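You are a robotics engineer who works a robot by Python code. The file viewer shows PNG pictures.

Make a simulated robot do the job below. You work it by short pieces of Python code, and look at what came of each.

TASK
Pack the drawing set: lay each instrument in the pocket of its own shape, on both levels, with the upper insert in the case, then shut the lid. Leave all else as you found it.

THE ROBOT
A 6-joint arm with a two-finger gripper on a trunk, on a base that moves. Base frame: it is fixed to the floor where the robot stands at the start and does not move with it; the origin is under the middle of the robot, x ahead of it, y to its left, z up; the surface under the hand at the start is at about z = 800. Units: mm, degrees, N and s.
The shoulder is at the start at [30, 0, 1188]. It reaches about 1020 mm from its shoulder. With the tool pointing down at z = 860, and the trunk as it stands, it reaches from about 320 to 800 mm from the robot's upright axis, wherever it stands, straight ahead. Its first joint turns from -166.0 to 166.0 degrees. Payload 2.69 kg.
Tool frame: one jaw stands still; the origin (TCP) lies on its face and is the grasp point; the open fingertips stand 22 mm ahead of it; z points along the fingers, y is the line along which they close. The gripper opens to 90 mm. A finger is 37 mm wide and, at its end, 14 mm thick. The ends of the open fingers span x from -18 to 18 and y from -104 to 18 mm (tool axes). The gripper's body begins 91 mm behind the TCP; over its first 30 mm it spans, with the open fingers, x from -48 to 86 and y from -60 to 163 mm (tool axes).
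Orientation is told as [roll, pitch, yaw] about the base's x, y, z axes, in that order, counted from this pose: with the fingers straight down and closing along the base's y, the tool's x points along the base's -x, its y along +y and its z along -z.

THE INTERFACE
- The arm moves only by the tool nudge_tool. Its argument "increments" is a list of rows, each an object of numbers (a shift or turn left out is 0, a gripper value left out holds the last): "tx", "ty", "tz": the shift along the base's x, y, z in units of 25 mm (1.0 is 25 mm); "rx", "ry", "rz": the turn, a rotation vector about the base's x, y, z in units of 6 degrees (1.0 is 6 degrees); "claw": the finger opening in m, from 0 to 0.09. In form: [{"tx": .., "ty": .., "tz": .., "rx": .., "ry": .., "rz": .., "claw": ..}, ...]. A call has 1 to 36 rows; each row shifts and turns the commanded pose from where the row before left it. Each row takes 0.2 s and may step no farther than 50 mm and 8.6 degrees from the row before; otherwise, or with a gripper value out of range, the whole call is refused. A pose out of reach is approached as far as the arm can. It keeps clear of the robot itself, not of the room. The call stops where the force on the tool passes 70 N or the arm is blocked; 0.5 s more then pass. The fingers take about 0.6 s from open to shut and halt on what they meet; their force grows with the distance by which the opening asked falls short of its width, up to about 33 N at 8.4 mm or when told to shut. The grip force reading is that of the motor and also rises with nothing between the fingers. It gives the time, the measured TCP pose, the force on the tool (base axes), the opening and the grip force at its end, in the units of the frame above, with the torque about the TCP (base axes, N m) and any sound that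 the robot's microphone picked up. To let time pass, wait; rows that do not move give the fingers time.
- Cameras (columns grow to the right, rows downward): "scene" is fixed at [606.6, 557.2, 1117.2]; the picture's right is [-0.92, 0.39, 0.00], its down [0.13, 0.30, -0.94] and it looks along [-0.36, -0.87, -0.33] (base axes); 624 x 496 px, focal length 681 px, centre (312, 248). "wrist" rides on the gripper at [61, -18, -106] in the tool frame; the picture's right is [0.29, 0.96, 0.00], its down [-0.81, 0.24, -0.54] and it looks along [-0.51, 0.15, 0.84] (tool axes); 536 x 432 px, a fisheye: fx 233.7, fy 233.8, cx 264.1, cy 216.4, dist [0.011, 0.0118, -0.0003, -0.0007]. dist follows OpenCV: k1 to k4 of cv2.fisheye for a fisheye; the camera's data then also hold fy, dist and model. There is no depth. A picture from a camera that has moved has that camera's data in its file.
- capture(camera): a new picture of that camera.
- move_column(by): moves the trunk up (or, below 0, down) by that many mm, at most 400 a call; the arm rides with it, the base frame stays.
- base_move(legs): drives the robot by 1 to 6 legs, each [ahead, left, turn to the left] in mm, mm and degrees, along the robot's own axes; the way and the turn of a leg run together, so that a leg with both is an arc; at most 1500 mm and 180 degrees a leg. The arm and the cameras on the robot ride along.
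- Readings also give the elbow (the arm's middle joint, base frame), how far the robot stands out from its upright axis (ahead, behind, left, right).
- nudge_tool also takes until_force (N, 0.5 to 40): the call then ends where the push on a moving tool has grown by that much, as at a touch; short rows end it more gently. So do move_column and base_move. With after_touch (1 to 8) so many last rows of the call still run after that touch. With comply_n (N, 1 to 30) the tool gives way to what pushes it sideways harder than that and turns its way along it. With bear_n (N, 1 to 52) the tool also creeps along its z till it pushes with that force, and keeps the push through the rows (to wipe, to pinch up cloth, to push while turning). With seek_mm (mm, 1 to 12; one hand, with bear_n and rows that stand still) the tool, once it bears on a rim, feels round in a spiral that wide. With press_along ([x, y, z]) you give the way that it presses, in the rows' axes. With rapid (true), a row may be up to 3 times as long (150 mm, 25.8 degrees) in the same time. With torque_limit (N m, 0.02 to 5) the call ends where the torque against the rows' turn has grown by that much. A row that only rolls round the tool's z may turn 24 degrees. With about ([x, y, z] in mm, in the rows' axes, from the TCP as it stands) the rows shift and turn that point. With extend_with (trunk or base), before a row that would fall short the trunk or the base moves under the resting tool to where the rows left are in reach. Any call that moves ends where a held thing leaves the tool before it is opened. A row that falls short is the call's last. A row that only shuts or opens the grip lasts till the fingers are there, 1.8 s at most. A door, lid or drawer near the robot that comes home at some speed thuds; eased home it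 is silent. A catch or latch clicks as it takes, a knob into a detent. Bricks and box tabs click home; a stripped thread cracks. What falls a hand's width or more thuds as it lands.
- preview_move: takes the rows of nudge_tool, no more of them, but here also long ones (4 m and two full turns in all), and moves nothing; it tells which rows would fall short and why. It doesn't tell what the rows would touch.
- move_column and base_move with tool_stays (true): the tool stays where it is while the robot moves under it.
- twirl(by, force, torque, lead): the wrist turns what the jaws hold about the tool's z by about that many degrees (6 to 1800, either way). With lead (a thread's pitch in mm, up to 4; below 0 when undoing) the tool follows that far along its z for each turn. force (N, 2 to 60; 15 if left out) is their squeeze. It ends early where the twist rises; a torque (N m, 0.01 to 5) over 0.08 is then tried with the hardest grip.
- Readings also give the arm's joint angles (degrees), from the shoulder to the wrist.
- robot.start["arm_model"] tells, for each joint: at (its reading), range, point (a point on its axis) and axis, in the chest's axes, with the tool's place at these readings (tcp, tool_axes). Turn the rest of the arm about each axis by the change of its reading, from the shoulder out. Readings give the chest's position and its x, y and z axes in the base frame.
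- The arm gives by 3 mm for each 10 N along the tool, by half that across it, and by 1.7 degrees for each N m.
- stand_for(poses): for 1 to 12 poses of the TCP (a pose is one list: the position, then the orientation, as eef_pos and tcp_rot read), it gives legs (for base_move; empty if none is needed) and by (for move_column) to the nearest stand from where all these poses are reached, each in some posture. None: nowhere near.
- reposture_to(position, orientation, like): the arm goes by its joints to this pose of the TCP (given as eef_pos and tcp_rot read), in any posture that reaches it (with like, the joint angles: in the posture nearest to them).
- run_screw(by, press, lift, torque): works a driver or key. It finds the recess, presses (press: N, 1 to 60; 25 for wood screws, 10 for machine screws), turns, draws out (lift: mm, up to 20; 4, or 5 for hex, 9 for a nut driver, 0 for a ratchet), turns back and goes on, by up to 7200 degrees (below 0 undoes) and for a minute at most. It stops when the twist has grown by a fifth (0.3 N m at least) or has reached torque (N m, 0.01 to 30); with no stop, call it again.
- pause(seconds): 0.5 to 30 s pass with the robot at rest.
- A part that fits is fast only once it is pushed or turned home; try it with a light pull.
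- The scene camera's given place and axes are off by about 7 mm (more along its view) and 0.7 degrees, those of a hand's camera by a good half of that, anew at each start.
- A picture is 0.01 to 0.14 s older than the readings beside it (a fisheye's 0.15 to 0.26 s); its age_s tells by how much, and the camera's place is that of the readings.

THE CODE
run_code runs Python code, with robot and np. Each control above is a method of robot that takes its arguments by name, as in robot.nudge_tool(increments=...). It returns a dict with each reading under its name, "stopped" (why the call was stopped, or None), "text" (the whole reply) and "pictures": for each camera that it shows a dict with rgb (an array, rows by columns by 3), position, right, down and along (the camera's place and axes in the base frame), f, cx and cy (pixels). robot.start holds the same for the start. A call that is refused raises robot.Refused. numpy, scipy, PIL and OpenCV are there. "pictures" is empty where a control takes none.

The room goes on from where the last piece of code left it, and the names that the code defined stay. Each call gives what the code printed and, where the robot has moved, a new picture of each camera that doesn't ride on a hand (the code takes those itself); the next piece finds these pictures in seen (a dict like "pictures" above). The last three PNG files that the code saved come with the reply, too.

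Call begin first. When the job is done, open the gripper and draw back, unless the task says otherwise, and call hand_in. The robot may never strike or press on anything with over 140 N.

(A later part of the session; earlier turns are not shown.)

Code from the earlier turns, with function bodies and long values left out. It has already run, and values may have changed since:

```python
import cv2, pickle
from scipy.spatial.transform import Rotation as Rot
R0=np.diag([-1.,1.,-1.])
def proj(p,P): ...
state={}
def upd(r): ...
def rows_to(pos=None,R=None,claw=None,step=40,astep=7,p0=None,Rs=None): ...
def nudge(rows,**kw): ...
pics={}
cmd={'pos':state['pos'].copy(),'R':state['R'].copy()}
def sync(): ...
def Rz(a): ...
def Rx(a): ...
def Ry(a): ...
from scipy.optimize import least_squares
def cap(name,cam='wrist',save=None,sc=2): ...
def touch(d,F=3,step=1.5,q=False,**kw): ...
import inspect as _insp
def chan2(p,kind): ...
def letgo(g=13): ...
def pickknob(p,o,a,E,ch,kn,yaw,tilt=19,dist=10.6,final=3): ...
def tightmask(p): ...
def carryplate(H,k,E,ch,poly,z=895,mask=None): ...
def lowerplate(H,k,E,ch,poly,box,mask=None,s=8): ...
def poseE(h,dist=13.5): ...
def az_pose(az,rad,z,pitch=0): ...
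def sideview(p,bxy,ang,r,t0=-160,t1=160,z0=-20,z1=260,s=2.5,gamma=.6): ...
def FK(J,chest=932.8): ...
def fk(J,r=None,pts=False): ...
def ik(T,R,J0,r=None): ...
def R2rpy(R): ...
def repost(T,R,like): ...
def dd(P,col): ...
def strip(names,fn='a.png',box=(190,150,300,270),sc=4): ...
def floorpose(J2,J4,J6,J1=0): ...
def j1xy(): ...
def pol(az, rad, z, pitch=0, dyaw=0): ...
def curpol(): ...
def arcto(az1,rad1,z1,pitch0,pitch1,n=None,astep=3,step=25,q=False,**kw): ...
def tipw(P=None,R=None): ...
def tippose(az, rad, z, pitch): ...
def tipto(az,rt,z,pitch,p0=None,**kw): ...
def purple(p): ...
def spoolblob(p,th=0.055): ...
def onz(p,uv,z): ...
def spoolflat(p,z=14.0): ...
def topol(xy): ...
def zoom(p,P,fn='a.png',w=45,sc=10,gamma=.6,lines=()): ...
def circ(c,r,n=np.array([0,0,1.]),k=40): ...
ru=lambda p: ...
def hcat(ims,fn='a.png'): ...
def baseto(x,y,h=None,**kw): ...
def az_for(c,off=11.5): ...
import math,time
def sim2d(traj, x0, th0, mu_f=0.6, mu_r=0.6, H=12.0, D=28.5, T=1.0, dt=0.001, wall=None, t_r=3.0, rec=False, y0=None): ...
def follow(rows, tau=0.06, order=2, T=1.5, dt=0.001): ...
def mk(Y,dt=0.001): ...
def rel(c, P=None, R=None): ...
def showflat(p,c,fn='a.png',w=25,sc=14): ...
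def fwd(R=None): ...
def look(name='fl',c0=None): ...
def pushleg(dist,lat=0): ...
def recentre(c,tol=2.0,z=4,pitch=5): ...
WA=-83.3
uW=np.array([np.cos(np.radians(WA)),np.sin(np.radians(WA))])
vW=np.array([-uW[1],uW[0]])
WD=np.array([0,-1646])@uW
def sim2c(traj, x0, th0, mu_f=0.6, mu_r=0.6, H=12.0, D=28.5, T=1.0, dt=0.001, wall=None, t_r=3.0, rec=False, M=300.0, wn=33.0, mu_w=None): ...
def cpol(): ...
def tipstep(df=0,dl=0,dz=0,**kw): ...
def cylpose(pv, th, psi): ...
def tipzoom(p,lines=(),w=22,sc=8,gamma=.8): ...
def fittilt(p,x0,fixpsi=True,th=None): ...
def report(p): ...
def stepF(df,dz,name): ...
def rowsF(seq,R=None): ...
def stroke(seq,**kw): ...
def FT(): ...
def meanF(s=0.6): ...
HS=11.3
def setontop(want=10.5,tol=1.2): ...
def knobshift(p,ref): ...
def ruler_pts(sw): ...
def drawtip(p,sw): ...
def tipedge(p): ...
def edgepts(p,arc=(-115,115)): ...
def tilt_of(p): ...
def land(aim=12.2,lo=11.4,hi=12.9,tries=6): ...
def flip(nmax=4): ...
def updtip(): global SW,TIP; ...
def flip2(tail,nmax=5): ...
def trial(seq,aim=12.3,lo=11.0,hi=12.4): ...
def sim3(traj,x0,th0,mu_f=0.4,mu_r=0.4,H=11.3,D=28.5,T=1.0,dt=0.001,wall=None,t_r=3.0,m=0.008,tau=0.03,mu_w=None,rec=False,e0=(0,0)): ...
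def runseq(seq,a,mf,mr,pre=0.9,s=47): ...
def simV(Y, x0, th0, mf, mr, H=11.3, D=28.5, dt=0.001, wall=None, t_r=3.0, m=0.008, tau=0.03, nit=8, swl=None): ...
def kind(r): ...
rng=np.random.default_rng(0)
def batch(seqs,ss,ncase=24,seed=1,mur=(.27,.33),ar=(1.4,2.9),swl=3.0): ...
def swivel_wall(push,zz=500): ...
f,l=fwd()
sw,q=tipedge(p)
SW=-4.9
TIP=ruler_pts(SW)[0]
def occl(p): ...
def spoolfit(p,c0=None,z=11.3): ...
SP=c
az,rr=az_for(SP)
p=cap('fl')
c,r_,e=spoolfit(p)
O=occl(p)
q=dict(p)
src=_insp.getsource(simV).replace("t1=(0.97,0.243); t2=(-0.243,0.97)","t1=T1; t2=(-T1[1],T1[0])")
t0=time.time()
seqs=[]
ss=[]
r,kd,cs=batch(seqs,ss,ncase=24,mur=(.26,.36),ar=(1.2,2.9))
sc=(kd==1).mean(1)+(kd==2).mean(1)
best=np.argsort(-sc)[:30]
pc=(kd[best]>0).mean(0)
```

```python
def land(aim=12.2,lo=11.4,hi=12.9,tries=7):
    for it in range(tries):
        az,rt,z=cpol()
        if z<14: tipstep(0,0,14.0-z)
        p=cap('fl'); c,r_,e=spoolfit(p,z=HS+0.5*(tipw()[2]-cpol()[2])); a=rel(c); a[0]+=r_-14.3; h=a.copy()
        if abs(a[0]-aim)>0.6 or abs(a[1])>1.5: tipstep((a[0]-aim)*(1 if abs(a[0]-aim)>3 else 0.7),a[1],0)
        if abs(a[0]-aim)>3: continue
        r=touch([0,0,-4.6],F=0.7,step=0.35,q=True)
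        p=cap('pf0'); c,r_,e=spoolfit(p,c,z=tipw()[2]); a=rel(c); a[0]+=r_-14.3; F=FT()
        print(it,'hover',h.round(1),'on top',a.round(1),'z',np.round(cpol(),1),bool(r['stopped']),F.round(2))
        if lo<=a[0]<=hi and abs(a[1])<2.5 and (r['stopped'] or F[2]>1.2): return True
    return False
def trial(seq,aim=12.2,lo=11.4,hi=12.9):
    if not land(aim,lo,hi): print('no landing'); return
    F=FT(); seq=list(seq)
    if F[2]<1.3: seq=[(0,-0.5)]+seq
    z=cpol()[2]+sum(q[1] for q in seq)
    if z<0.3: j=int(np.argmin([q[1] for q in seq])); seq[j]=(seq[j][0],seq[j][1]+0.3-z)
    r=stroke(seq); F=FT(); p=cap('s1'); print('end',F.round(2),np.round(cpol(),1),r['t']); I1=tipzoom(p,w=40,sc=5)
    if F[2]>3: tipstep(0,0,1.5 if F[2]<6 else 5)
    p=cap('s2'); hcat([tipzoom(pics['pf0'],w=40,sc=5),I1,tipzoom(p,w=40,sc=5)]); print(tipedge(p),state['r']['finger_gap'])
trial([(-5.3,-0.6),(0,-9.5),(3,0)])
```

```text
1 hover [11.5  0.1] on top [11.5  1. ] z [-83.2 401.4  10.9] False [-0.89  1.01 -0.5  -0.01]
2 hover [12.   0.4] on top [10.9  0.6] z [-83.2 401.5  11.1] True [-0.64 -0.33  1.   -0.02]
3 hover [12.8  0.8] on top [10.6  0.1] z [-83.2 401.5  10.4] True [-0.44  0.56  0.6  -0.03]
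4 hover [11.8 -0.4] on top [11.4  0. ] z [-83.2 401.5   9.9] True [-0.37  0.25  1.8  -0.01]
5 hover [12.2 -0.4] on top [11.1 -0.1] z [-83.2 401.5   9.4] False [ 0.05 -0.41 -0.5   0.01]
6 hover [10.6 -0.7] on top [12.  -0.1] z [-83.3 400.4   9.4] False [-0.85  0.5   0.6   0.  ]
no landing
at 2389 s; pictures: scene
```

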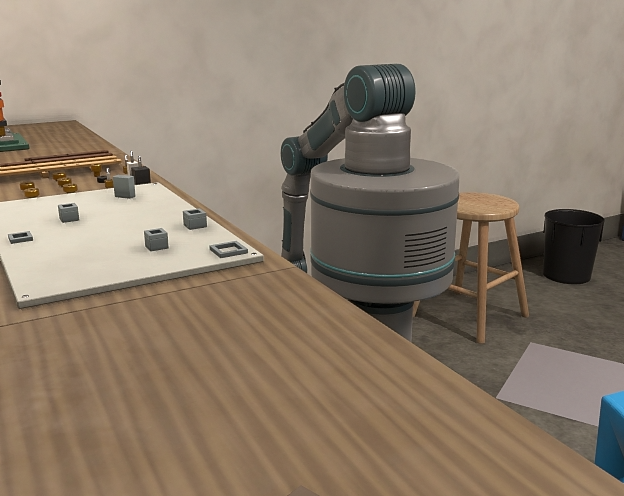

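```python
def land(aim=12.6,lo=11.4,hi=12.9,tries=7,here=False):
    for it in range(tries):
        if not (here and it==0):
            az,rt,z=cpol()
            if z<13: tipstep(0,0,13.0-z)
            p=cap('fl'); c,r_,e=spoolfit(p,z=HS+0.5*(tipw()[2]-cpol()[2])); a=rel(c); a[0]+=r_-14.3
            if abs(a[0]-aim)>0.6 or abs(a[1])>1.5: tipstep((a[0]-aim)*(1 if abs(a[0]-aim)>3 else 0.7),a[1],0)
            if abs(a[0]-aim)>3: continue
            r=touch([0,0,-4.5],F=1.2,step=0.4,q=True)
        for k in range(3):
            F=meanF(0.5)
            if F[2]>1.4 or cpol()[2]<8: break
            stroke([(0,-0.5)])
        p=cap('pf0'); c,r_,e=spoolfit(p,z=tipw()[2]); a=rel(c); a[0]+=r_-14.3
        print(it,'on top',a.round(1),'z',np.round(cpol(),1),F.round(2))
        if lo<=a[0]<=hi and abs(a[1])<2.5 and F[2]>1.2: return True
    return False
def trial(seq,**kw):
    if not land(**kw): print('no landing'); return
    seq=list(seq); z=cpol()[2]+sum(q[1] for q in seq)
    if z<0: j=int(np.argmin([q[1] for q in seq])); seq[j]=(seq[j][0],seq[j][1]-z)
    r=stroke(seq); F=FT(); p=cap('s1'); print('end',F.round(2),np.round(cpol(),1),r['t']); I1=tipzoom(p,w=40,sc=5)
    if F[2]>3: tipstep(0,0,1.5 if F[2]<6 else 5)
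    p=cap('s2'); hcat([tipzoom(pics['pf0'],w=40,sc=5),I1,tipzoom(p,w=40,sc=5)]); print(tipedge(p),state['r']['finger_gap'])
trial([(-5.3,-0.6),(0,-9.5),(3,0)],here=True)
```

```text
0 on top [12.9  0.7] z [-83.3 400.4   7.9] [ 0.04 -0.17 -0.15]
1 on top [13.7  0.7] z [-83.3 400.4   8. ] [ 0.08 -0.18 -0.4 ]
2 on top [12.4  0.7] z [-83.3 400.4   8. ] [-0.19 -0.2  -0.17]
3 on top [13.3 -1. ] z [-83.  400.    9.3] [ 0.02 -0.15  0.93]
4 on top [11.5 -0.4] z [-83.2 401.8   9.6] [ 0.21 -0.04  0.35]
5 on top [12.2 -1. ] z [-83.3 401.1   9. ] [-0.1   0.26  0.48]
6 on top [12.5 -0.2] z [-83.3 401.3  10. ] [0.04 0.58 3.15]
end [-12.11  -1.87  31.7   -0.19] [-83.2 400.    0. ] 2426.1
(np.float64(-1.0000000000000249), np.float32(24.46508)) 22.6
at 2427 s; pictures: scene, a.png
```

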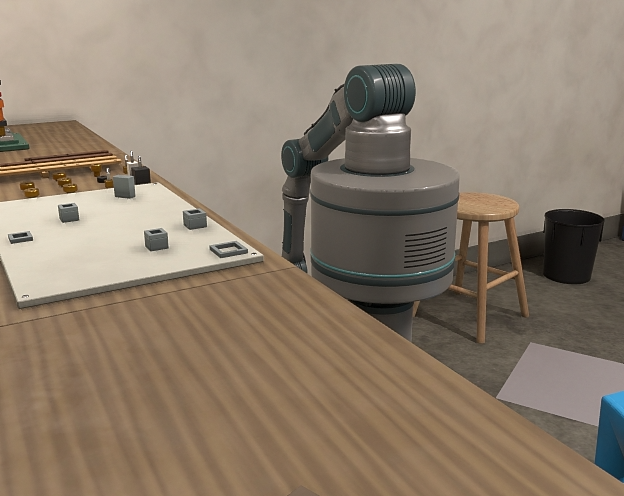

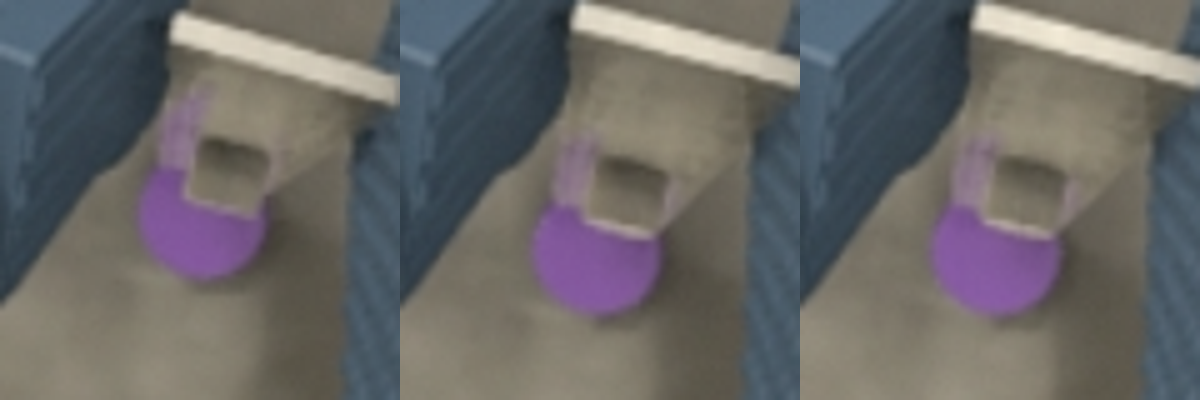

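```python
tipstep(0,0,10); tipstep(-25,0,0,step=8)
p=cap('ref6'); sw,q=tipedge(p); print(sw,q,state['r']['finger_gap'],state['r']['grasp_force'])
hcat([zoom(pics['f8'],pics['f8']['tcp']+pics['f8']['R']@[-40,-11.5,45],w=40,sc=8,fn=None,gamma=.8),zoom(p,p['tcp']+p['R']@[-40,-11.5,45],w=40,sc=8,fn=None,gamma=.8,lines=[drawtip(p,sw)])])
SW=sw; TIP=ruler_pts(SW)[0]; print(np.round(cpol(),1))
az,rt,z=cpol(); tipstep(-10,0,5-z)
for k in range(2):
    r=touch([0,0,-9],F=1.5,step=0.5); print(np.round(cpol(),1),tipw(),r['joint angles']); tipstep(0,0,4)
```

```text
-0.9000000000000252 22.133163 22.6 30.9
[-83.4 382.3  18.3]
touch [-96.7, -1148.6, 118.0] [0.0, 19.9, -83.2] F [0.4, 0.9, 0.4] gap 22.6 stopped stopped in row 11: the force on the tool
[-83.4 372.2  -0.5] [ -102.09867437 -1200.45047976    -0.45164317] [0.1, 116.3, 0.0, 61.4, 0.0, 22.1, 0.1]
touch [-93.9, -1147.3, 118.3] [0.0, 19.8, -83.2] F [0.0, 0.0, 0.7] gap 22.6 stopped stopped in row 11: the force on the tool
[-83.4 372.2  -0.2] [  -99.27420506 -1199.35568559    -0.06271889] [-0.1, 116.3, 0.0, 61.6, 0.1, 21.8, 0.1]
at 2437 s; pictures: scene, a.png
```

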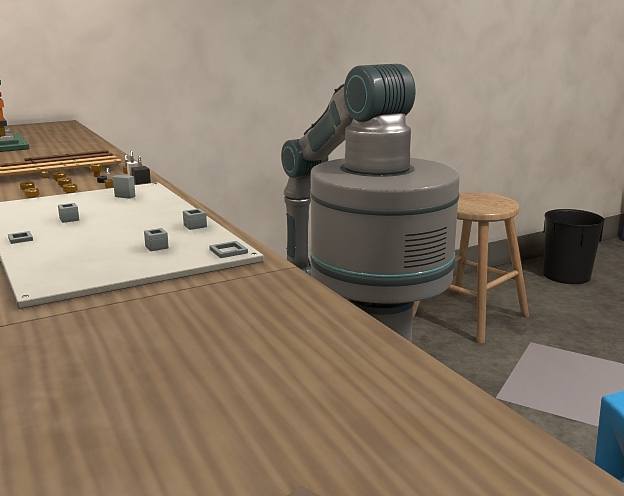

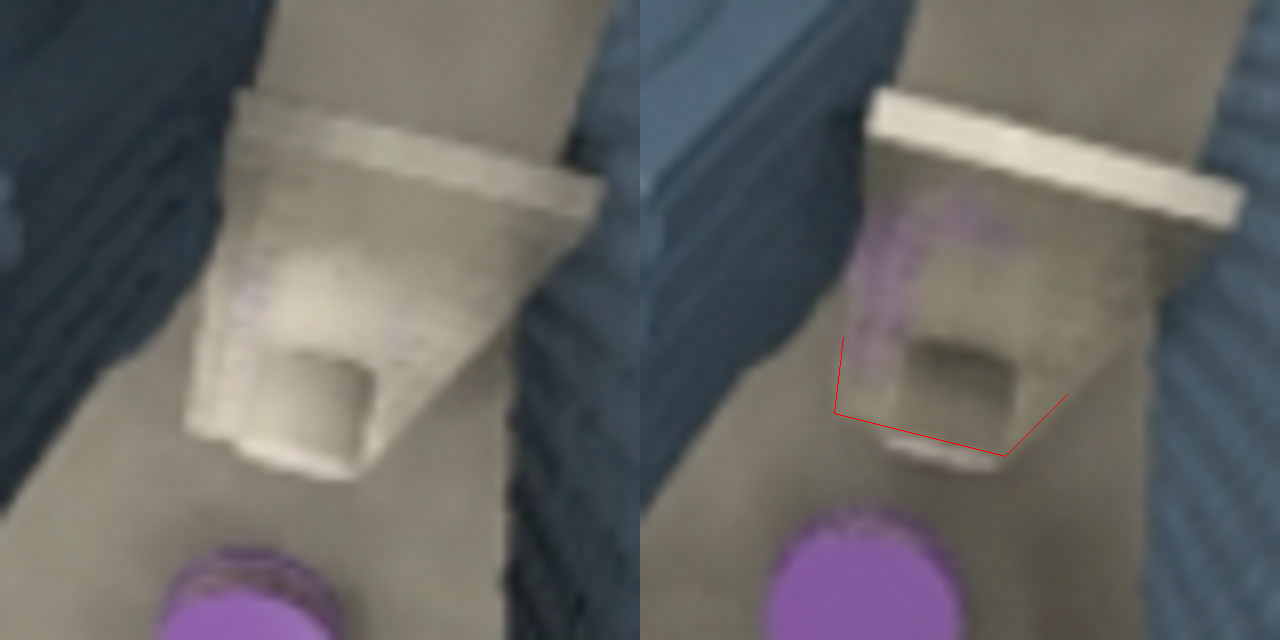

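```python
def flip3(pl,nmax=5,**kw):
    if not land(**kw): print('no landing'); return
    p=pics['pf0']; c,r_,e=spoolfit(p,z=tipw()[2]); a0=rel(c)[0]+r_-14.3; ims=[tipzoom(p,w=30,sc=4)]; N=FT()[2]; ok=False
    for k in range(nmax):
        dz=-0.5 if N<1.8 else (0.3 if N>4.5 else -0.1)
        r=stroke([(-2.5 if k==0 else -2,dz)]); F=FT(); N=F[2]; p=cap('u%d'%k); c,r_,e=spoolfit(p,c,z=tipw()[2]); a=rel(c)[0]+r_-14.3; ims.append(tipzoom(p,w=30,sc=4))
        print(k,r['t'],F.round(2),'rel %.1f r %.2f e %.2f'%(a,r_,e),np.round(cpol(),1))
        if a>max(a0+1.0,12.8) and N>1.2: ok=True; break
        if a>15 and N<1: break
    if ok:
        seq=list(pl); z=cpol()[2]+sum(q[1] for q in seq)
        if z<0: j=int(np.argmin([q[1] for q in seq])); seq[j]=(seq[j][0],seq[j][1]-z)
        r=stroke(seq); F=FT(); print('end',F.round(2),np.round(cpol(),1))
        if F[2]>3: tipstep(0,0,1.5 if F[2]<6 else 9)
        p=cap('s1'); ims.append(tipzoom(p,w=40,sc=5)); print(tipedge(p),state['r']['finger_gap'])
    hcat(ims)
tipstep(0,0,9)
flip3([(-2,-8),(1,-1)],aim=12.3,lo=11.2,hi=12.4)
```

```text
1 on top [10.1  1.1] z [-83.6 409.    8.5] [-0.65  0.05  3.96]
2 on top [11.1  0.6] z [-83.6 409.    9.8] [-1.36  0.54  4.27]
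3 on top [10.4  0.2] z [-83.6 409.    9.5] [-1.4   0.61  4.04]
4 on top [12.3 -0. ] z [-83.5 407.6   9. ] [0.05 0.22 0.76]
5 on top [11.7  0.1] z [-83.5 407.8  10.1] [-0.46 -0.7   3.77]
0 2468.0 [ 0.81 -0.8   1.3  -0.09] rel 13.4 r 14.36 e 0.12 [-83.6 405.1  10. ]
end [-9.96 -0.72 22.5  -0.25] [-83.3 405.6   1. ]
(np.float64(2.8999999999999613), np.float32(39.523727)) 22.5
at 2470 s; pictures: scene, a.png
```

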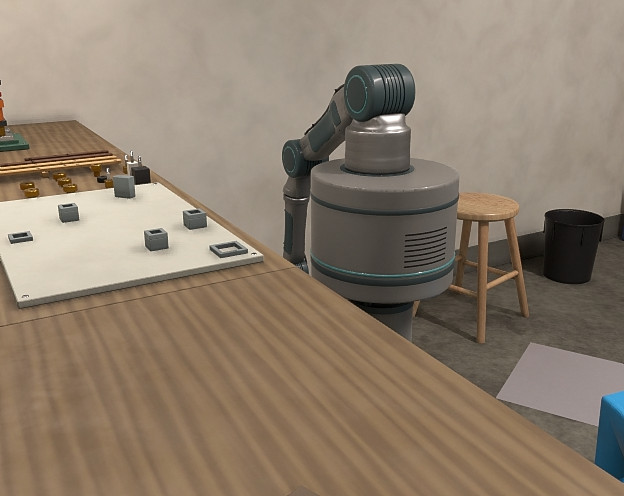

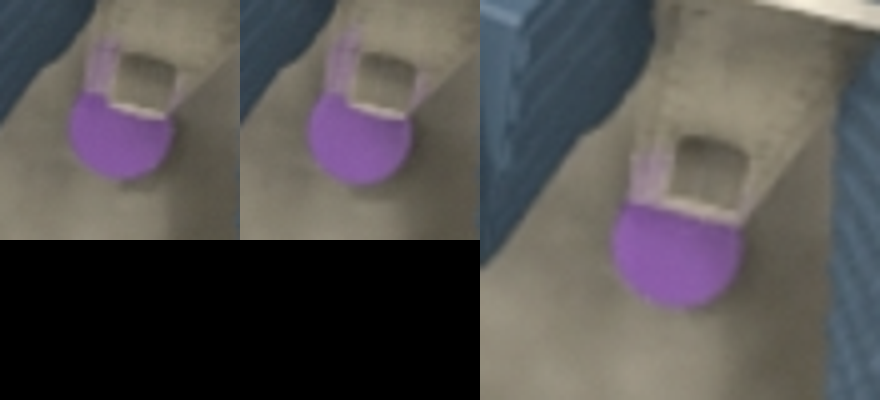

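```python
tipstep(0,0,6); tipstep(-20,0,0,step=8)
p=cap('fl'); sw,q=tipedge(p); print(sw,q); SW=sw; TIP=ruler_pts(SW)[0]
az,rt,z=cpol(); tipto(az,rt,20,7,step=10,q=True)
p=cap('fl'); c,r_,e=spoolfit(p); print(c,rel(c),topol(c),'to wall',WD-c@uW); SP=c
b=state['r']['robot x, y, heading']; print(b)
baseto(*(SP-(445+27.7)*uW+10*vW))
az,rr=az_for(SP); tipto(az,rr-32,15,7,step=10,q=True)
p=cap('fl'); c,r_,e=spoolfit(p); a=rel(c); print(a,curpol())
tipstep(a[0]-22,a[1],-11.5)
pushleg(WD-c@uW-14.25-45)
p=cap('fl',save='b.png'); c,r_,e=spoolfit(p); print(rel(c),'to wall',WD-c@uW); hcat([tipzoom(p,w=60,sc=7)])
```

```text
2.8999999999999613 44.51927
[  -96.41340902 -1249.38558356] [30.00327224 -0.02333091] (np.float64(-85.00050236228344), np.float64(422.39144777500263)) to wall 405.15442109325477
[-139.8, -801.1, -83.2]
base [-141.2, -775.1, -83.1] tcp [-99.3, -1112.7, 119.0] [0.0, 7.0, -83.5] None
[31.84268748 -0.24759753] (np.float64(-83.4438166637429), np.float64(329.66437259700643), np.float64(113.90748244321594))
leg 345.89766885131735 dt 2.3 [-102.0, -1123.9, -82.9] None tip [  -56.8 -1571.6     4.6]
[14.47264031  0.6086533 ] to wall 66.06623457107185
at 2479 s; pictures: scene, b.png, a.png
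```

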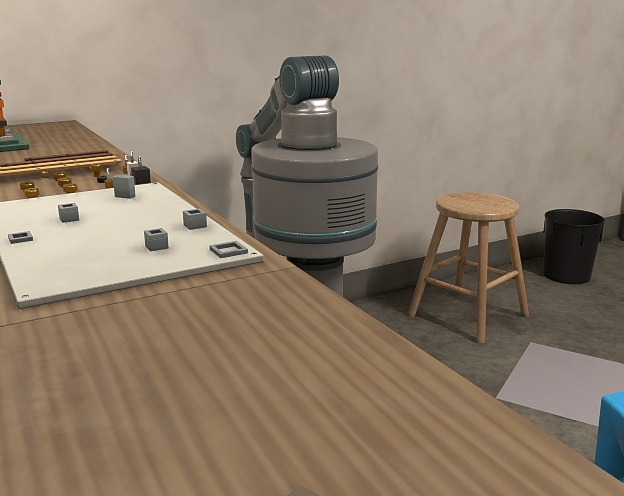

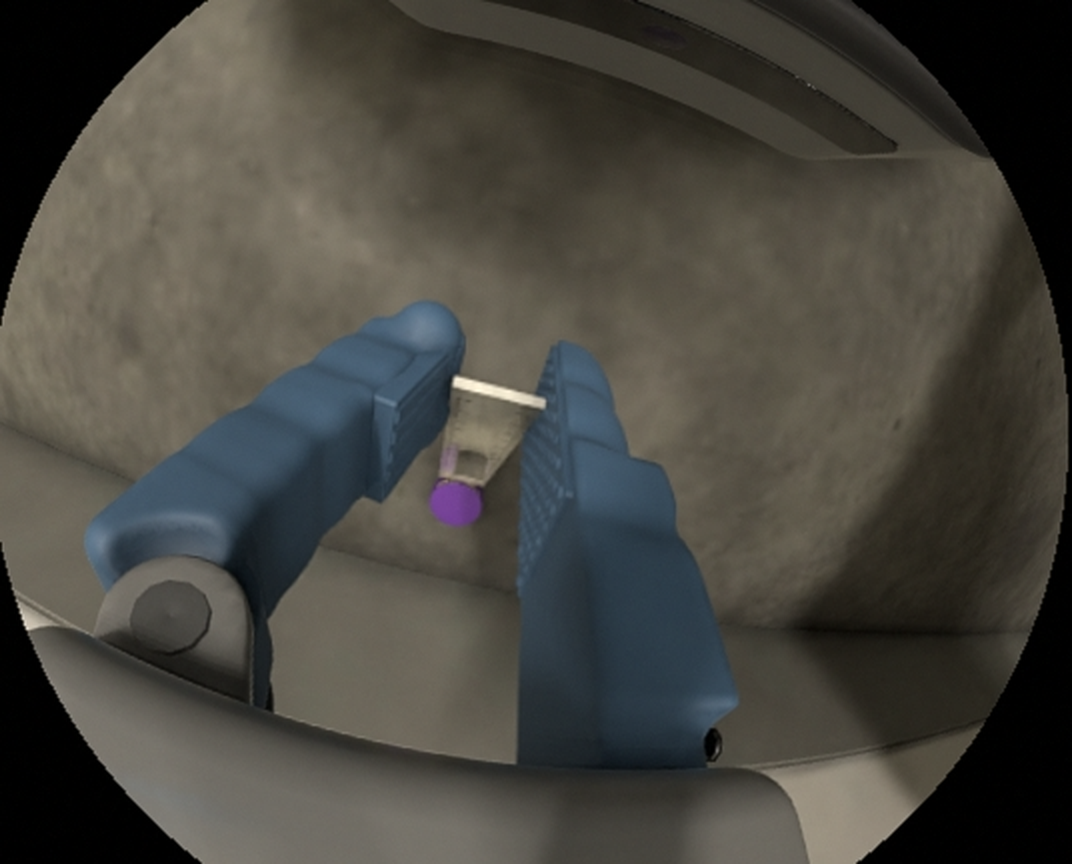

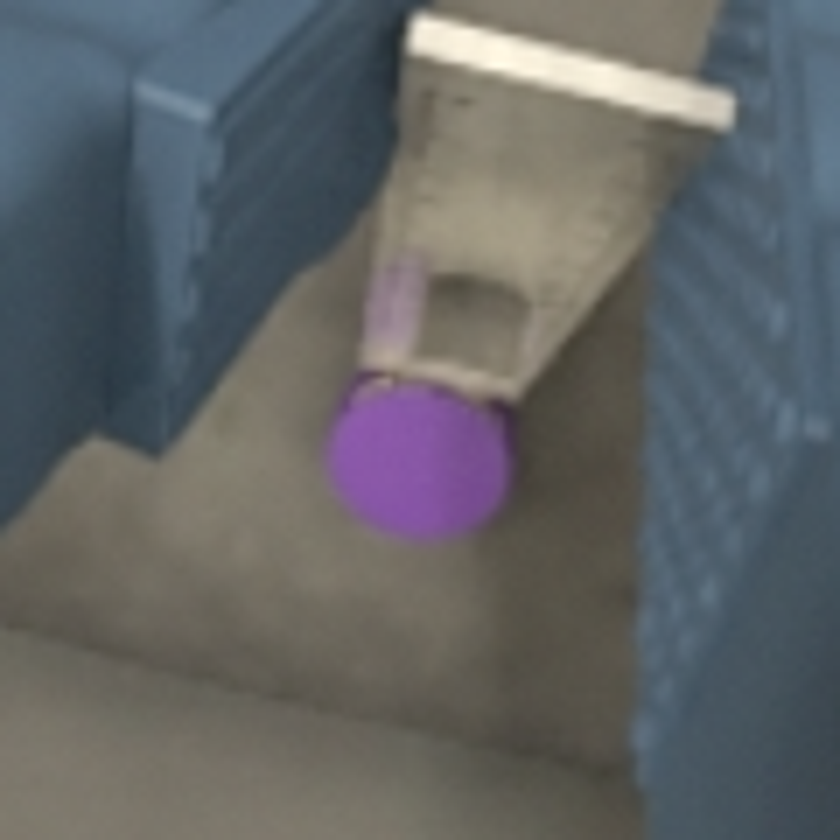

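```python
p=pics['fl']; uv0=proj(p,p['tcp']+p['R']@(TIP+[-8,0,-5])); u0,v0=int(uv0[0]-60),int(uv0[1]-60)
Q=onz(p,np.array([[0,628],[300,700],[630,775]])/7-.5+[u0,v0],0); Q2=onz(p,np.array([[90,465],[800,629]])/2-.25,0)
print((Q[:,:2]@uW-WD).round(1),(Q[:,:2]@vW).round(1),(Q2[:,:2]@uW-WD).round(1),(Q2[:,:2]@vW).round(1))
gapw=(Q[:,:2]@uW).mean()-c@uW-14.25; print('gap',gapw,np.round(cpol(),1))
pushleg(gapw-12)
f,l=fwd(); r=touch(np.r_[f*32,0],F=1.5,step=1); print(np.round(cpol(),1),tipw()[:2]@uW-WD,meanF().round(2),r['joint angles'])
p=cap('fl'); hcat([tipzoom(p,w=35,sc=10)])
```

```text
[ 1.1 -0.5  0.5] [-305.8 -249.2 -187. ] [1.  0.9] [-513.7   60.8]
gap 52.15983627203673 [-83.2 421.8   4.6]
leg 40.15983627203673 dt 0.9 [-93.4, -1160.1, -82.9] None tip [  -51.6 -1612.9     4.3]
touch [-48.2, -1540.0, 103.1] [0.1, 7.2, -83.2] F [-1.1, 0.9, 1.2] gap 22.5 stopped stopped in row 13: the force on the tool
[-83.3 434.6   4.3] -28.8996659157433 [-0.98  0.17 -0.33] [0.2, 116.3, 0.0, 64.5, 0.0, 6.1, 0.1]
at 2483 s; pictures: scene, a.png
```

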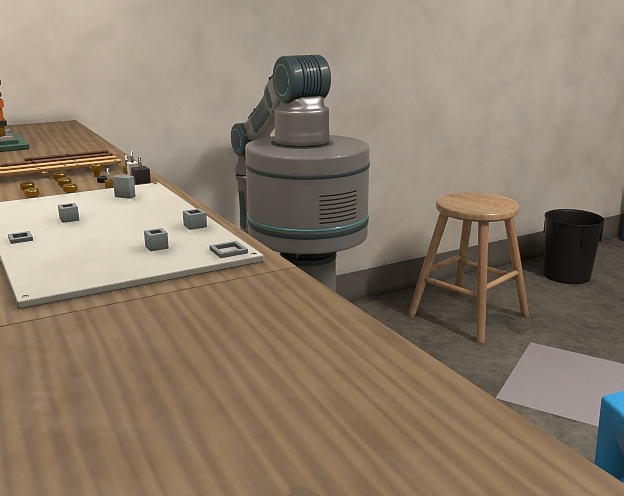

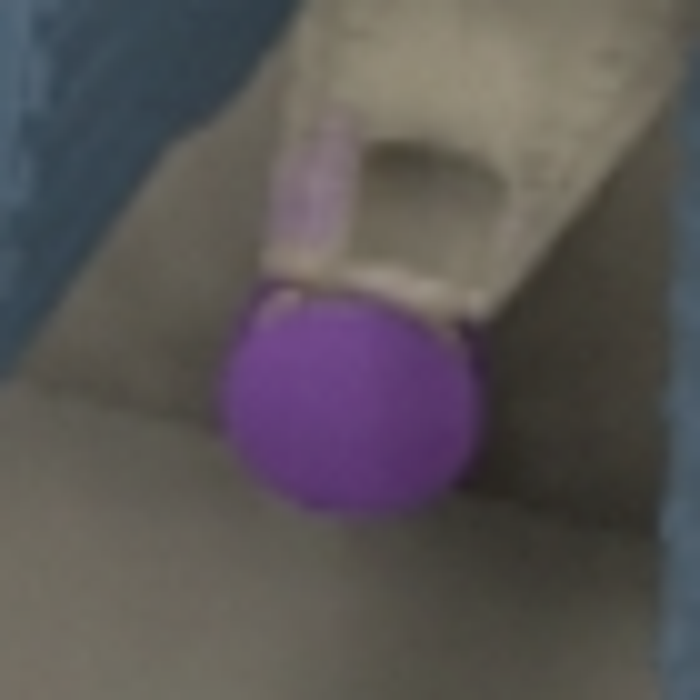

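```python
stroke([(2,0)]); print(FT().round(2))
ims=[]
for k,sq in enumerate([[(0,3.6),(-0.3,3.6)],[(0.5,3.2),(0.8,3.0)],[(1.4,2.6),(1.7,2.3)]]):
    stroke(sq); p=cap('wp%d'%k); print(k,FT().round(2),np.round(cpol(),1),(tipw()[:2]@uW-WD).round(1),tipw()[2].round(1)); ims.append(tipzoom(p,w=30,sc=7))
hcat(ims)
```

```text
[-1.19  0.14  0.6   0.19]
0 [-2.87 -0.47 -0.5   0.25] [-83.3 436.3  11.5] -28.3 11.7
1 [-3.11  0.06  1.    0.26] [-83.3 437.7  17.7] -25.7 16.4
2 [-0.14  0.52  0.3   0.05] [-83.3 440.7  22.6] -21.9 21.6
at 2486 s; pictures: scene, a.png
```

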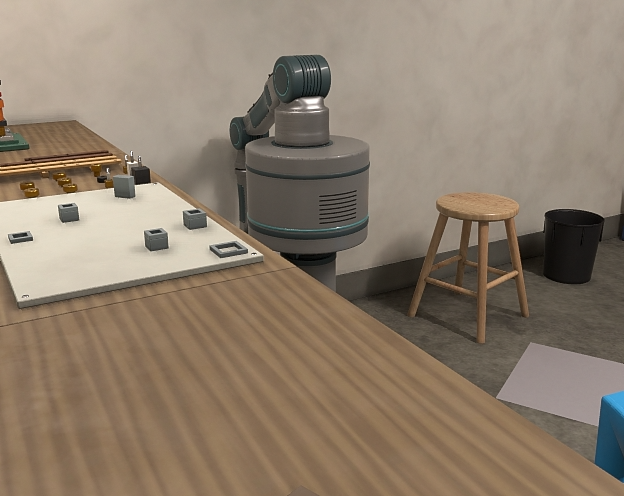

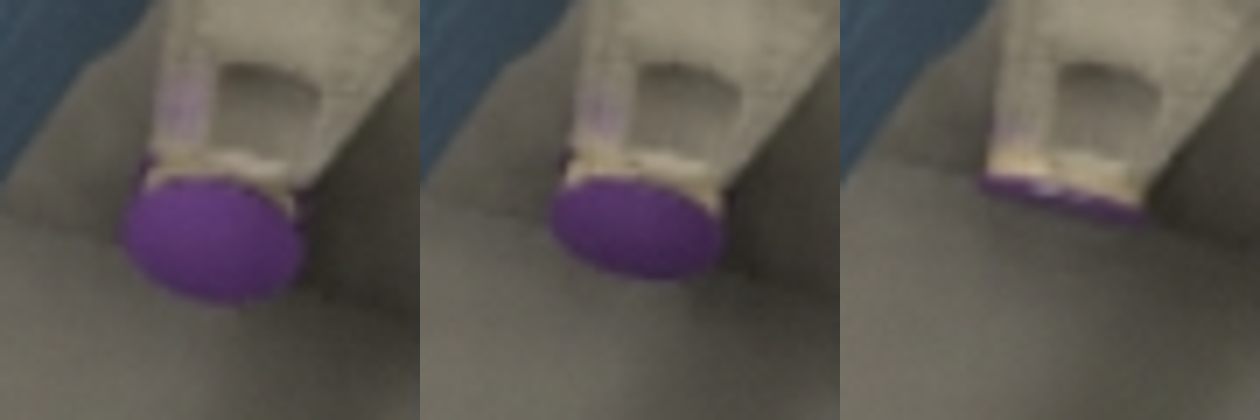

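```python
def wallline(p):
    # offset of the baseboard's foot in this picture (pose errors included), from a dark line search
    g=cv2.GaussianBlur(cv2.cvtColor(p['rgb'],cv2.COLOR_RGB2GRAY).astype(np.float32),(0,0),0.7); t=tipw(p['tcp'],p['R']); s0=t[:2]@vW
    offs=np.arange(-8,8,0.2); lat=np.r_[np.arange(-34,-19,1.),np.arange(19,28,1.)]; v=[]
    for o in offs:
        W=np.c_[(WD+o)*uW+(s0+lat)[:,None]*vW,np.zeros(len(lat))]; uv=proj(p,W).astype(np.float32); v.append(np.log(cv2.remap(g,uv[None,:,0],uv[None,:,1],cv2.INTER_LINEAR)[0]+1).mean())
    v=np.array(v); d2=np.r_[np.zeros(8),v[16:]+v[:-16]-2*v[8:-8],np.zeros(8)]; return offs[np.argmax(d2)]
def cornerdisc(p,th,lat=0,wo=0,gap=0):
    t=tipw(p['tcp'],p['R']); a=np.radians(th); u=np.r_[uW,0]; z=np.array([0,0,1.]); n=u*np.sin(a)+z*np.cos(a); e=-u*np.cos(a)+z*np.sin(a)
    foot=np.r_[(WD+wo-gap-HS*np.sin(a))*uW+(t[:2]@vW+lat)*vW,0]; b=foot+14.25*e
    return [(circ(b,14.25,n),(255,255,0)),(circ(b+HS*n,14.25,n),(0,255,0))]
def wl(p,wo): 
    s0=tipw(p['tcp'],p['R'])[:2]@vW; return (np.c_[(WD+wo)*uW+(s0+np.array([-40,-15,15,40]))[:,None]*vW,np.zeros(4)],(0,255,255))
p=pics['wp2']; wo=wallline(p); print(wo,wallline(pics['wp0']),wallline(pics['wp1']))
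hcat([tipzoom(p,cornerdisc(p,th,0.5,wo)+[wl(p,wo)],w=24,sc=9,gamma=.7) for th in (48,56,64)])
```

```text
-0.19999999999999307 0.40000000000000746 2.4000000000000092
at 2486 s; pictures: a.png
```

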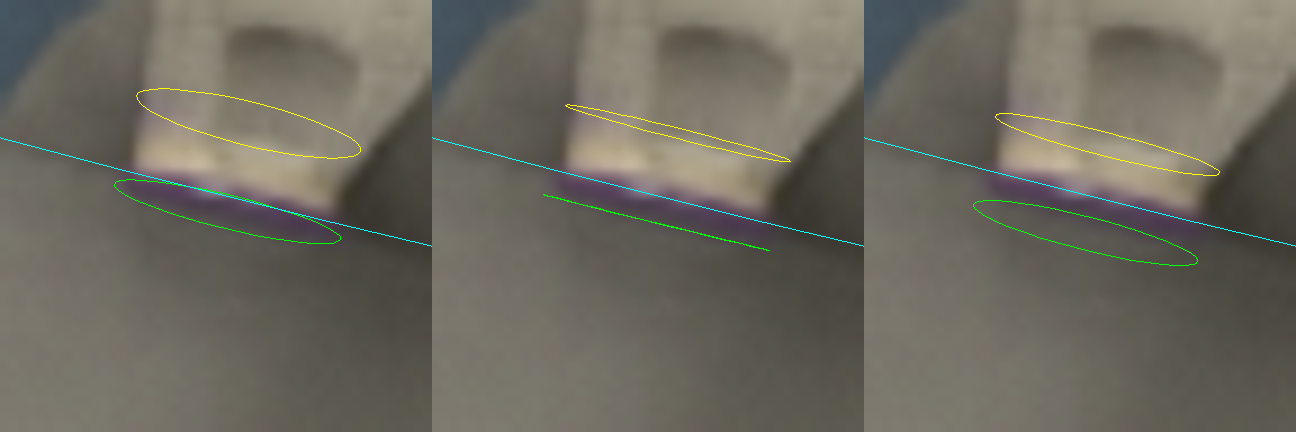

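```python
def tiplines(p):
    b,le,d,n=ruler_pts(SW); y=np.array([0,11.8,0]); W=lambda Q: np.array(Q)@p['R'].T+p['tcp']
    return [(W([le+y,le-y]),(255,0,0)),(W([b+y,b-y]),(255,128,0))]
p2=cap('wp3')
hcat([tipzoom(p2,[],w=20,sc=16,gamma=.7),tipzoom(p2,tiplines(p2)+cornerdisc(p2,54,0.5,wallline(p2)-1),w=20,sc=16,gamma=.7)]); print(tipedge(p2),meanF().round(2))
```

```text
(np.float64(4.099999999999957), np.float32(74.85533)) [-1.37  0.08  1.07]
at 2486 s; pictures: scene, a.png
```

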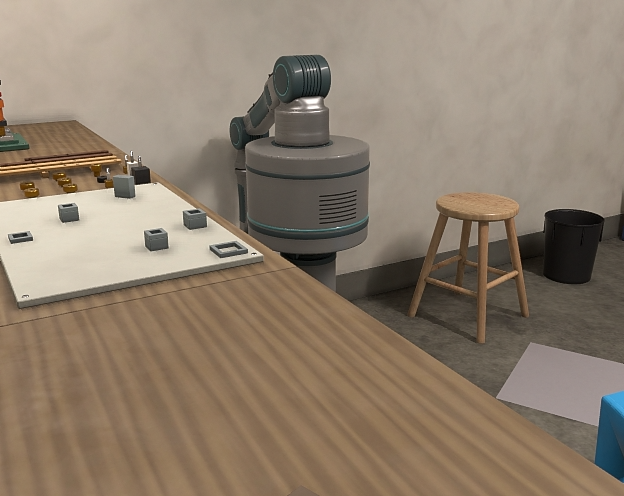

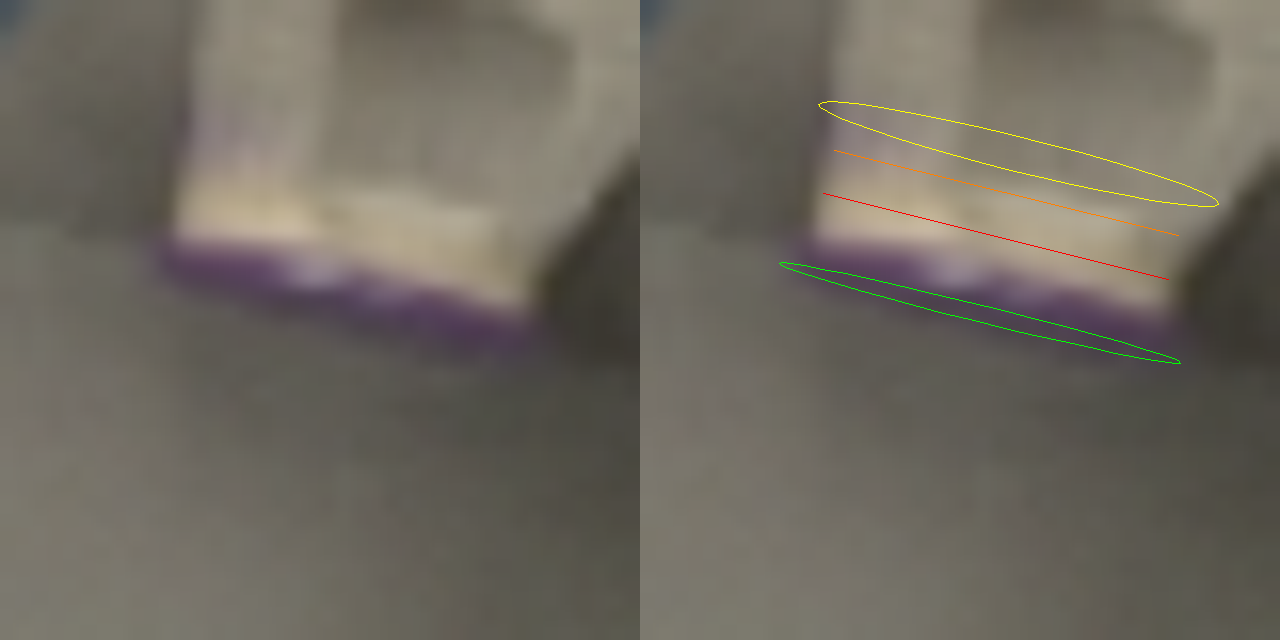

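```python
def theta_of(p):
    wo=wallline(p); f=purple(p).astype(np.float32); t=tipw(p['tcp'],p['R']); s0=t[:2]@vW; ths=np.arange(35,90,0.5); v=[]
    for th in ths:
        a=np.radians(th); d=WD+wo-1-28.5*np.cos(a); z=28.5*np.sin(a)+HS*np.cos(a)
        uv=proj(p,np.array([np.r_[d*uW+(s0+l_)*vW,z] for l_ in (-3,-1,1,3)])).astype(np.float32)
        g=lambda o: cv2.remap(f,uv[None,:,0]-0.25*o,uv[None,:,1]+o,cv2.INTER_LINEAR)[0].mean()
        v.append(g(-1)-g(1))
    return ths[np.argmax(v)],wo,max(v)
print(theta_of(pics['wp3']))
ims=[]
for k in range(2):
    stroke([(1.8,1.1)]); F=meanF(0.5); p=cap('wq%d'%k); th,wo,q=theta_of(p); print(k,F.round(2),np.round(cpol(),1),th,round(wo,1),round(q,3)); ims.append(tipzoom(p,cornerdisc(p,th,0.5,wo-1)+[wl(p,wo)],w=24,sc=9,gamma=.7))
hcat(ims)
```

```text
(np.float64(57.0), np.float64(-0.39999999999999325), np.float32(0.059531685))
0 [-0.69  0.25  0.87] [-83.3 442.5  23.7] 59.0 -2.0 0.058
1 [-0.21  0.13  0.  ] [-83.3 444.2  24.8] 62.0 -2.0 0.042
at 2488 s; pictures: scene, a.png
```

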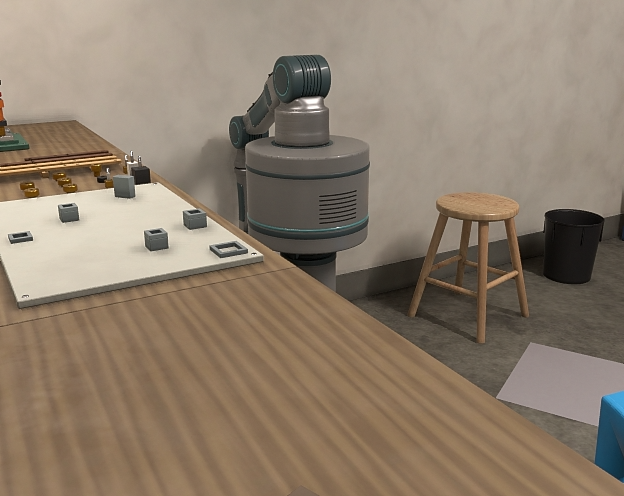

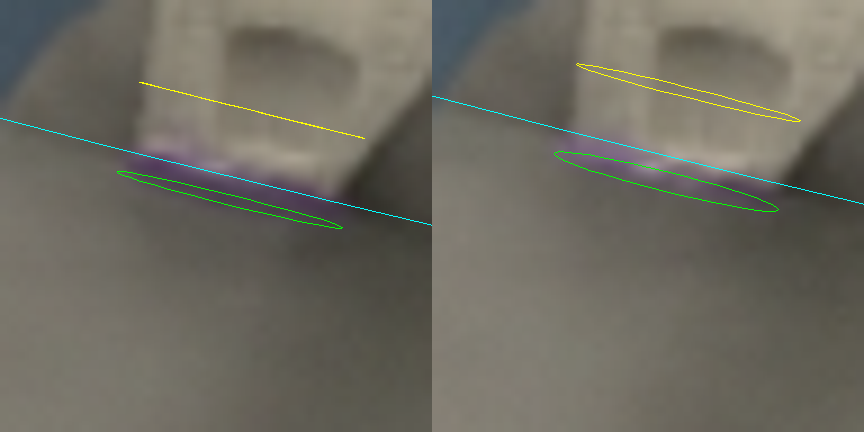

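```python
ims=[]
def snap(name):
    F=meanF(0.5); p=cap(name); th,wo,q=theta_of(p); print(name,F.round(2),np.round(cpol(),1),th,round(wo,1),round(q,3)); ims.append(tipzoom(p,[wl(p,wo)],w=24,sc=7,gamma=.7)); return p
stroke([(1.6,0.2)]); snap('wq2')
stroke([(-1.5,3.0)]); snap('wq3')
stroke([(-3,1.0)]*2); snap('wq4')
hcat(ims)
```

```text
wq2 [-0.79  0.33  1.2 ] [-83.3 445.9  25. ] 64.0 -1.4 0.047
wq3 [-0.21 -0.15  0.03] [-83.3 444.3  28. ] 45.5 -2.8 0.003
wq4 [ 0.23 -0.18 -0.6 ] [-83.3 438.3  30. ] 66.0 -2.0 0.005
at 2492 s; pictures: scene, a.png
```

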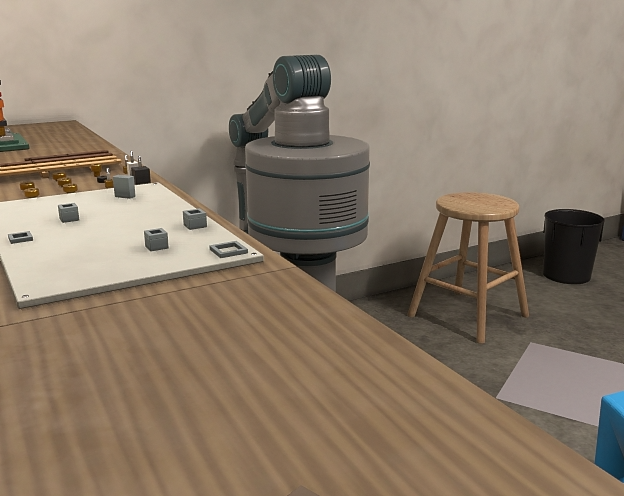

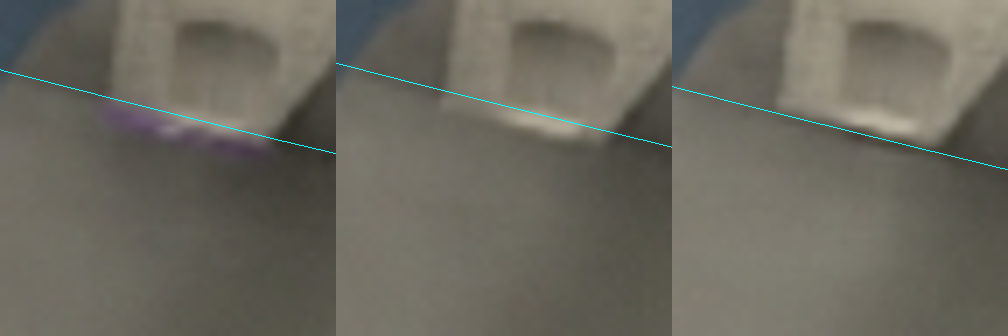

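```python
tipstep(-38,0,-10,step=6)
p=cap('fl'); c,r_,e=spoolfit(p); print(rel(c),r_,'centre to wall',WD+wallline(p)-c@uW); hcat([tipzoom(p,w=40,sc=9)])
```

```text
[40.42746202  1.32740667] 14.492392701514532 centre to wall 22.592959986434835
at 2494 s; pictures: scene, a.png
```

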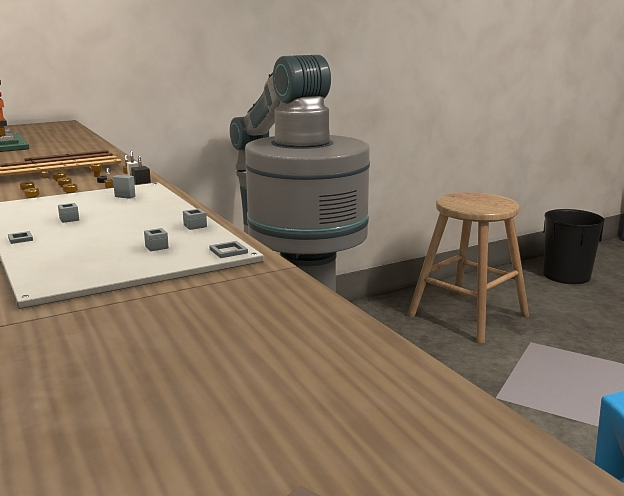

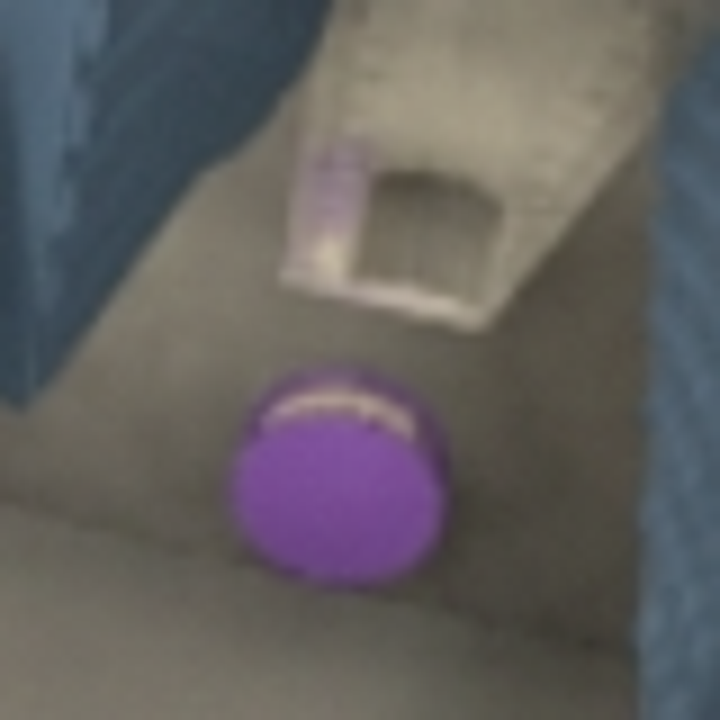

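```python
def LEpose(d,lat,z,pitch,roll=0):
    # leading edge's middle: d ahead of the baseboard line (negative = before it), lat along the wall, height z; roll>0 lowers the right end
    R=Rz(WA)@Rx(roll)@Ry(pitch)@R0; le=ruler_pts(SW)[1]
    return np.r_[(WD+d)*uW+lat*vW,z]-R@le,R
def LEnow(meas=False):
    P,R=(state['pos'],state['R']) if meas else (cmd['pos'],cmd['R']); q=P+R@ruler_pts(SW)[1]
    M=Rz(WA).T@R@R0.T; e=Rot.from_matrix(M).as_euler('XYZ',degrees=True)
    return np.array([q[:2]@uW-WD,q[:2]@vW,q[2],e[1],e[0]])
def LEpath(pts,**kw):
    rows=[]; P,Rr=cmd['pos'],cmd['R']
    for q in pts:
        T,R=LEpose(*q); rows+=rows_to(T,R,None,45,8,P,Rr); P,Rr=T,R
    r=nudge(rows,**kw)
    if r['stopped']: sync(); print('STOP',r['stopped'])
    else: cmd['pos'],cmd['R']=P,Rr
    if 'out of reach' in r['text']: print('REACH',[l_ for l_ in r['text'].split('\n') if 'out of reach' in l_])
    return r
def LEto(n=None,**kw):
    a=LEnow(); b=a.copy()
    for i,k in enumerate(['d','lat','z','pitch','roll']):
        if k in kw: b[i]=kw.pop(k)
    if n is None: n=int(max(1,np.ceil(np.abs(b-a)[:3].max()/5),np.ceil(np.abs(b-a)[3:].max()/2.5)))
    return LEpath([a+(b-a)*k/n for k in range(1,n+1)],**kw)
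print(LEnow().round(1),LEnow(True).round(1))
T,R=LEpose(-28,LEnow()[1],12,10,10); print((R@[0,1,0]).round(2),ik(T,R,state['r']['joint angles'])[0].round(1))
lat0=c@vW
LEto(d=-45,lat=lat0-5,z=8,pitch=10,roll=0)
r=touch([0,0,-10],F=1.2,step=0.5); print(LEnow().round(1),LEnow(True).round(1),meanF().round(2),r['joint angles'])
p=cap('fl'); c,r_,e=spoolfit(p); print(rel(c),tipedge(p)); hcat([tipzoom(p,w=30,sc=9)])
```

```text
[ -60.4 -239.4   22.     6.9   -0. ] [ -61.8 -240.8   23.2    7.    -0. ]
[0.98 0.11 0.17] [  8.7 116.2   0.   61.4  31.7  16.1 -40.7]
touch [-56.4, -1527.3, 102.7] [-0.4, 9.8, -83.3] F [-0.3, 0.4, 0.5] gap 22.4 stopped stopped in row 14: the force on the tool
[ -45.  -244.5    1.5   10.     0. ] [ -44.7 -246.3    1.9    9.8   -0.4] [ 0.08 -0.43  0.46] [0.9, 116.6, 0.0, 64.4, -2.3, 8.7, 1.8]
[24.00024267  5.37021227] (np.float64(2.4999999999999627), np.float32(25.579231))
at 2499 s; pictures: scene, a.png
```

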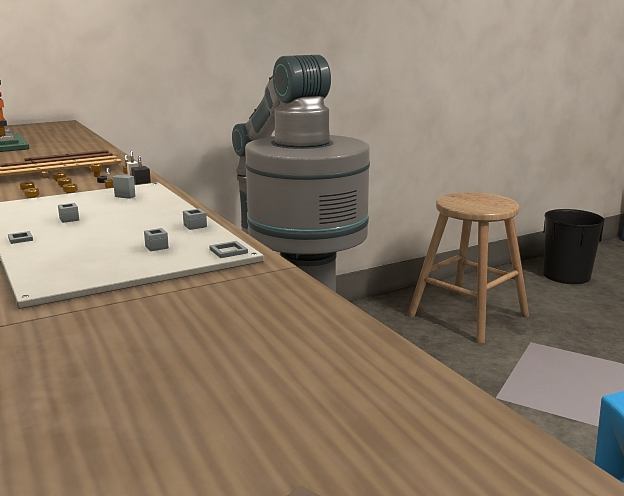

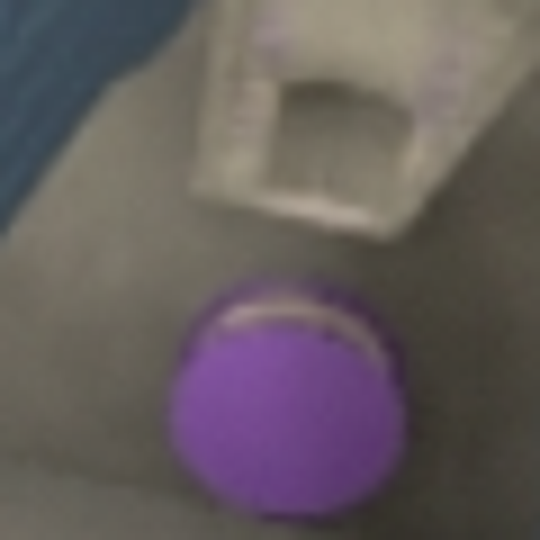

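```python
ims=[]
def snap(name,w=24,sc=7):
    F=meanF(0.5); p=cap(name); print(name,'F',F.round(2),'T %.2f'%FT()[3],'LE',LEnow().round(1),LEnow(True).round(1)[:3]); ims.append(tipzoom(p,tiplines(p)[:1],w=w,sc=sc,gamma=.7)); return p,F
LEto(d=-29,z=1.6,n=4); LEto(d=-24.8,n=2); snap('h0')
LEto(d=-25.3,z=7,n=2); snap('h1')
LEto(d=-25.8,z=13.5,n=2); snap('h2')
hcat(ims)
```

```text
h0 F [-1.78 -0.34  1.13] T 0.12 LE [ -24.8 -244.5    1.6   10.     0. ] [ -26.3 -244.8    2.2]
h1 F [ 0.21  0.14 -0.12] T 0.01 LE [ -25.3 -244.5    7.    10.     0. ] [ -27.5 -245.3    7.7]
h2 F [-0.38  0.08  0.07] T 0.02 LE [ -25.8 -244.5   13.5   10.     0. ] [ -26.  -246.6   14.6]
at 2503 s; pictures: scene, a.png
```

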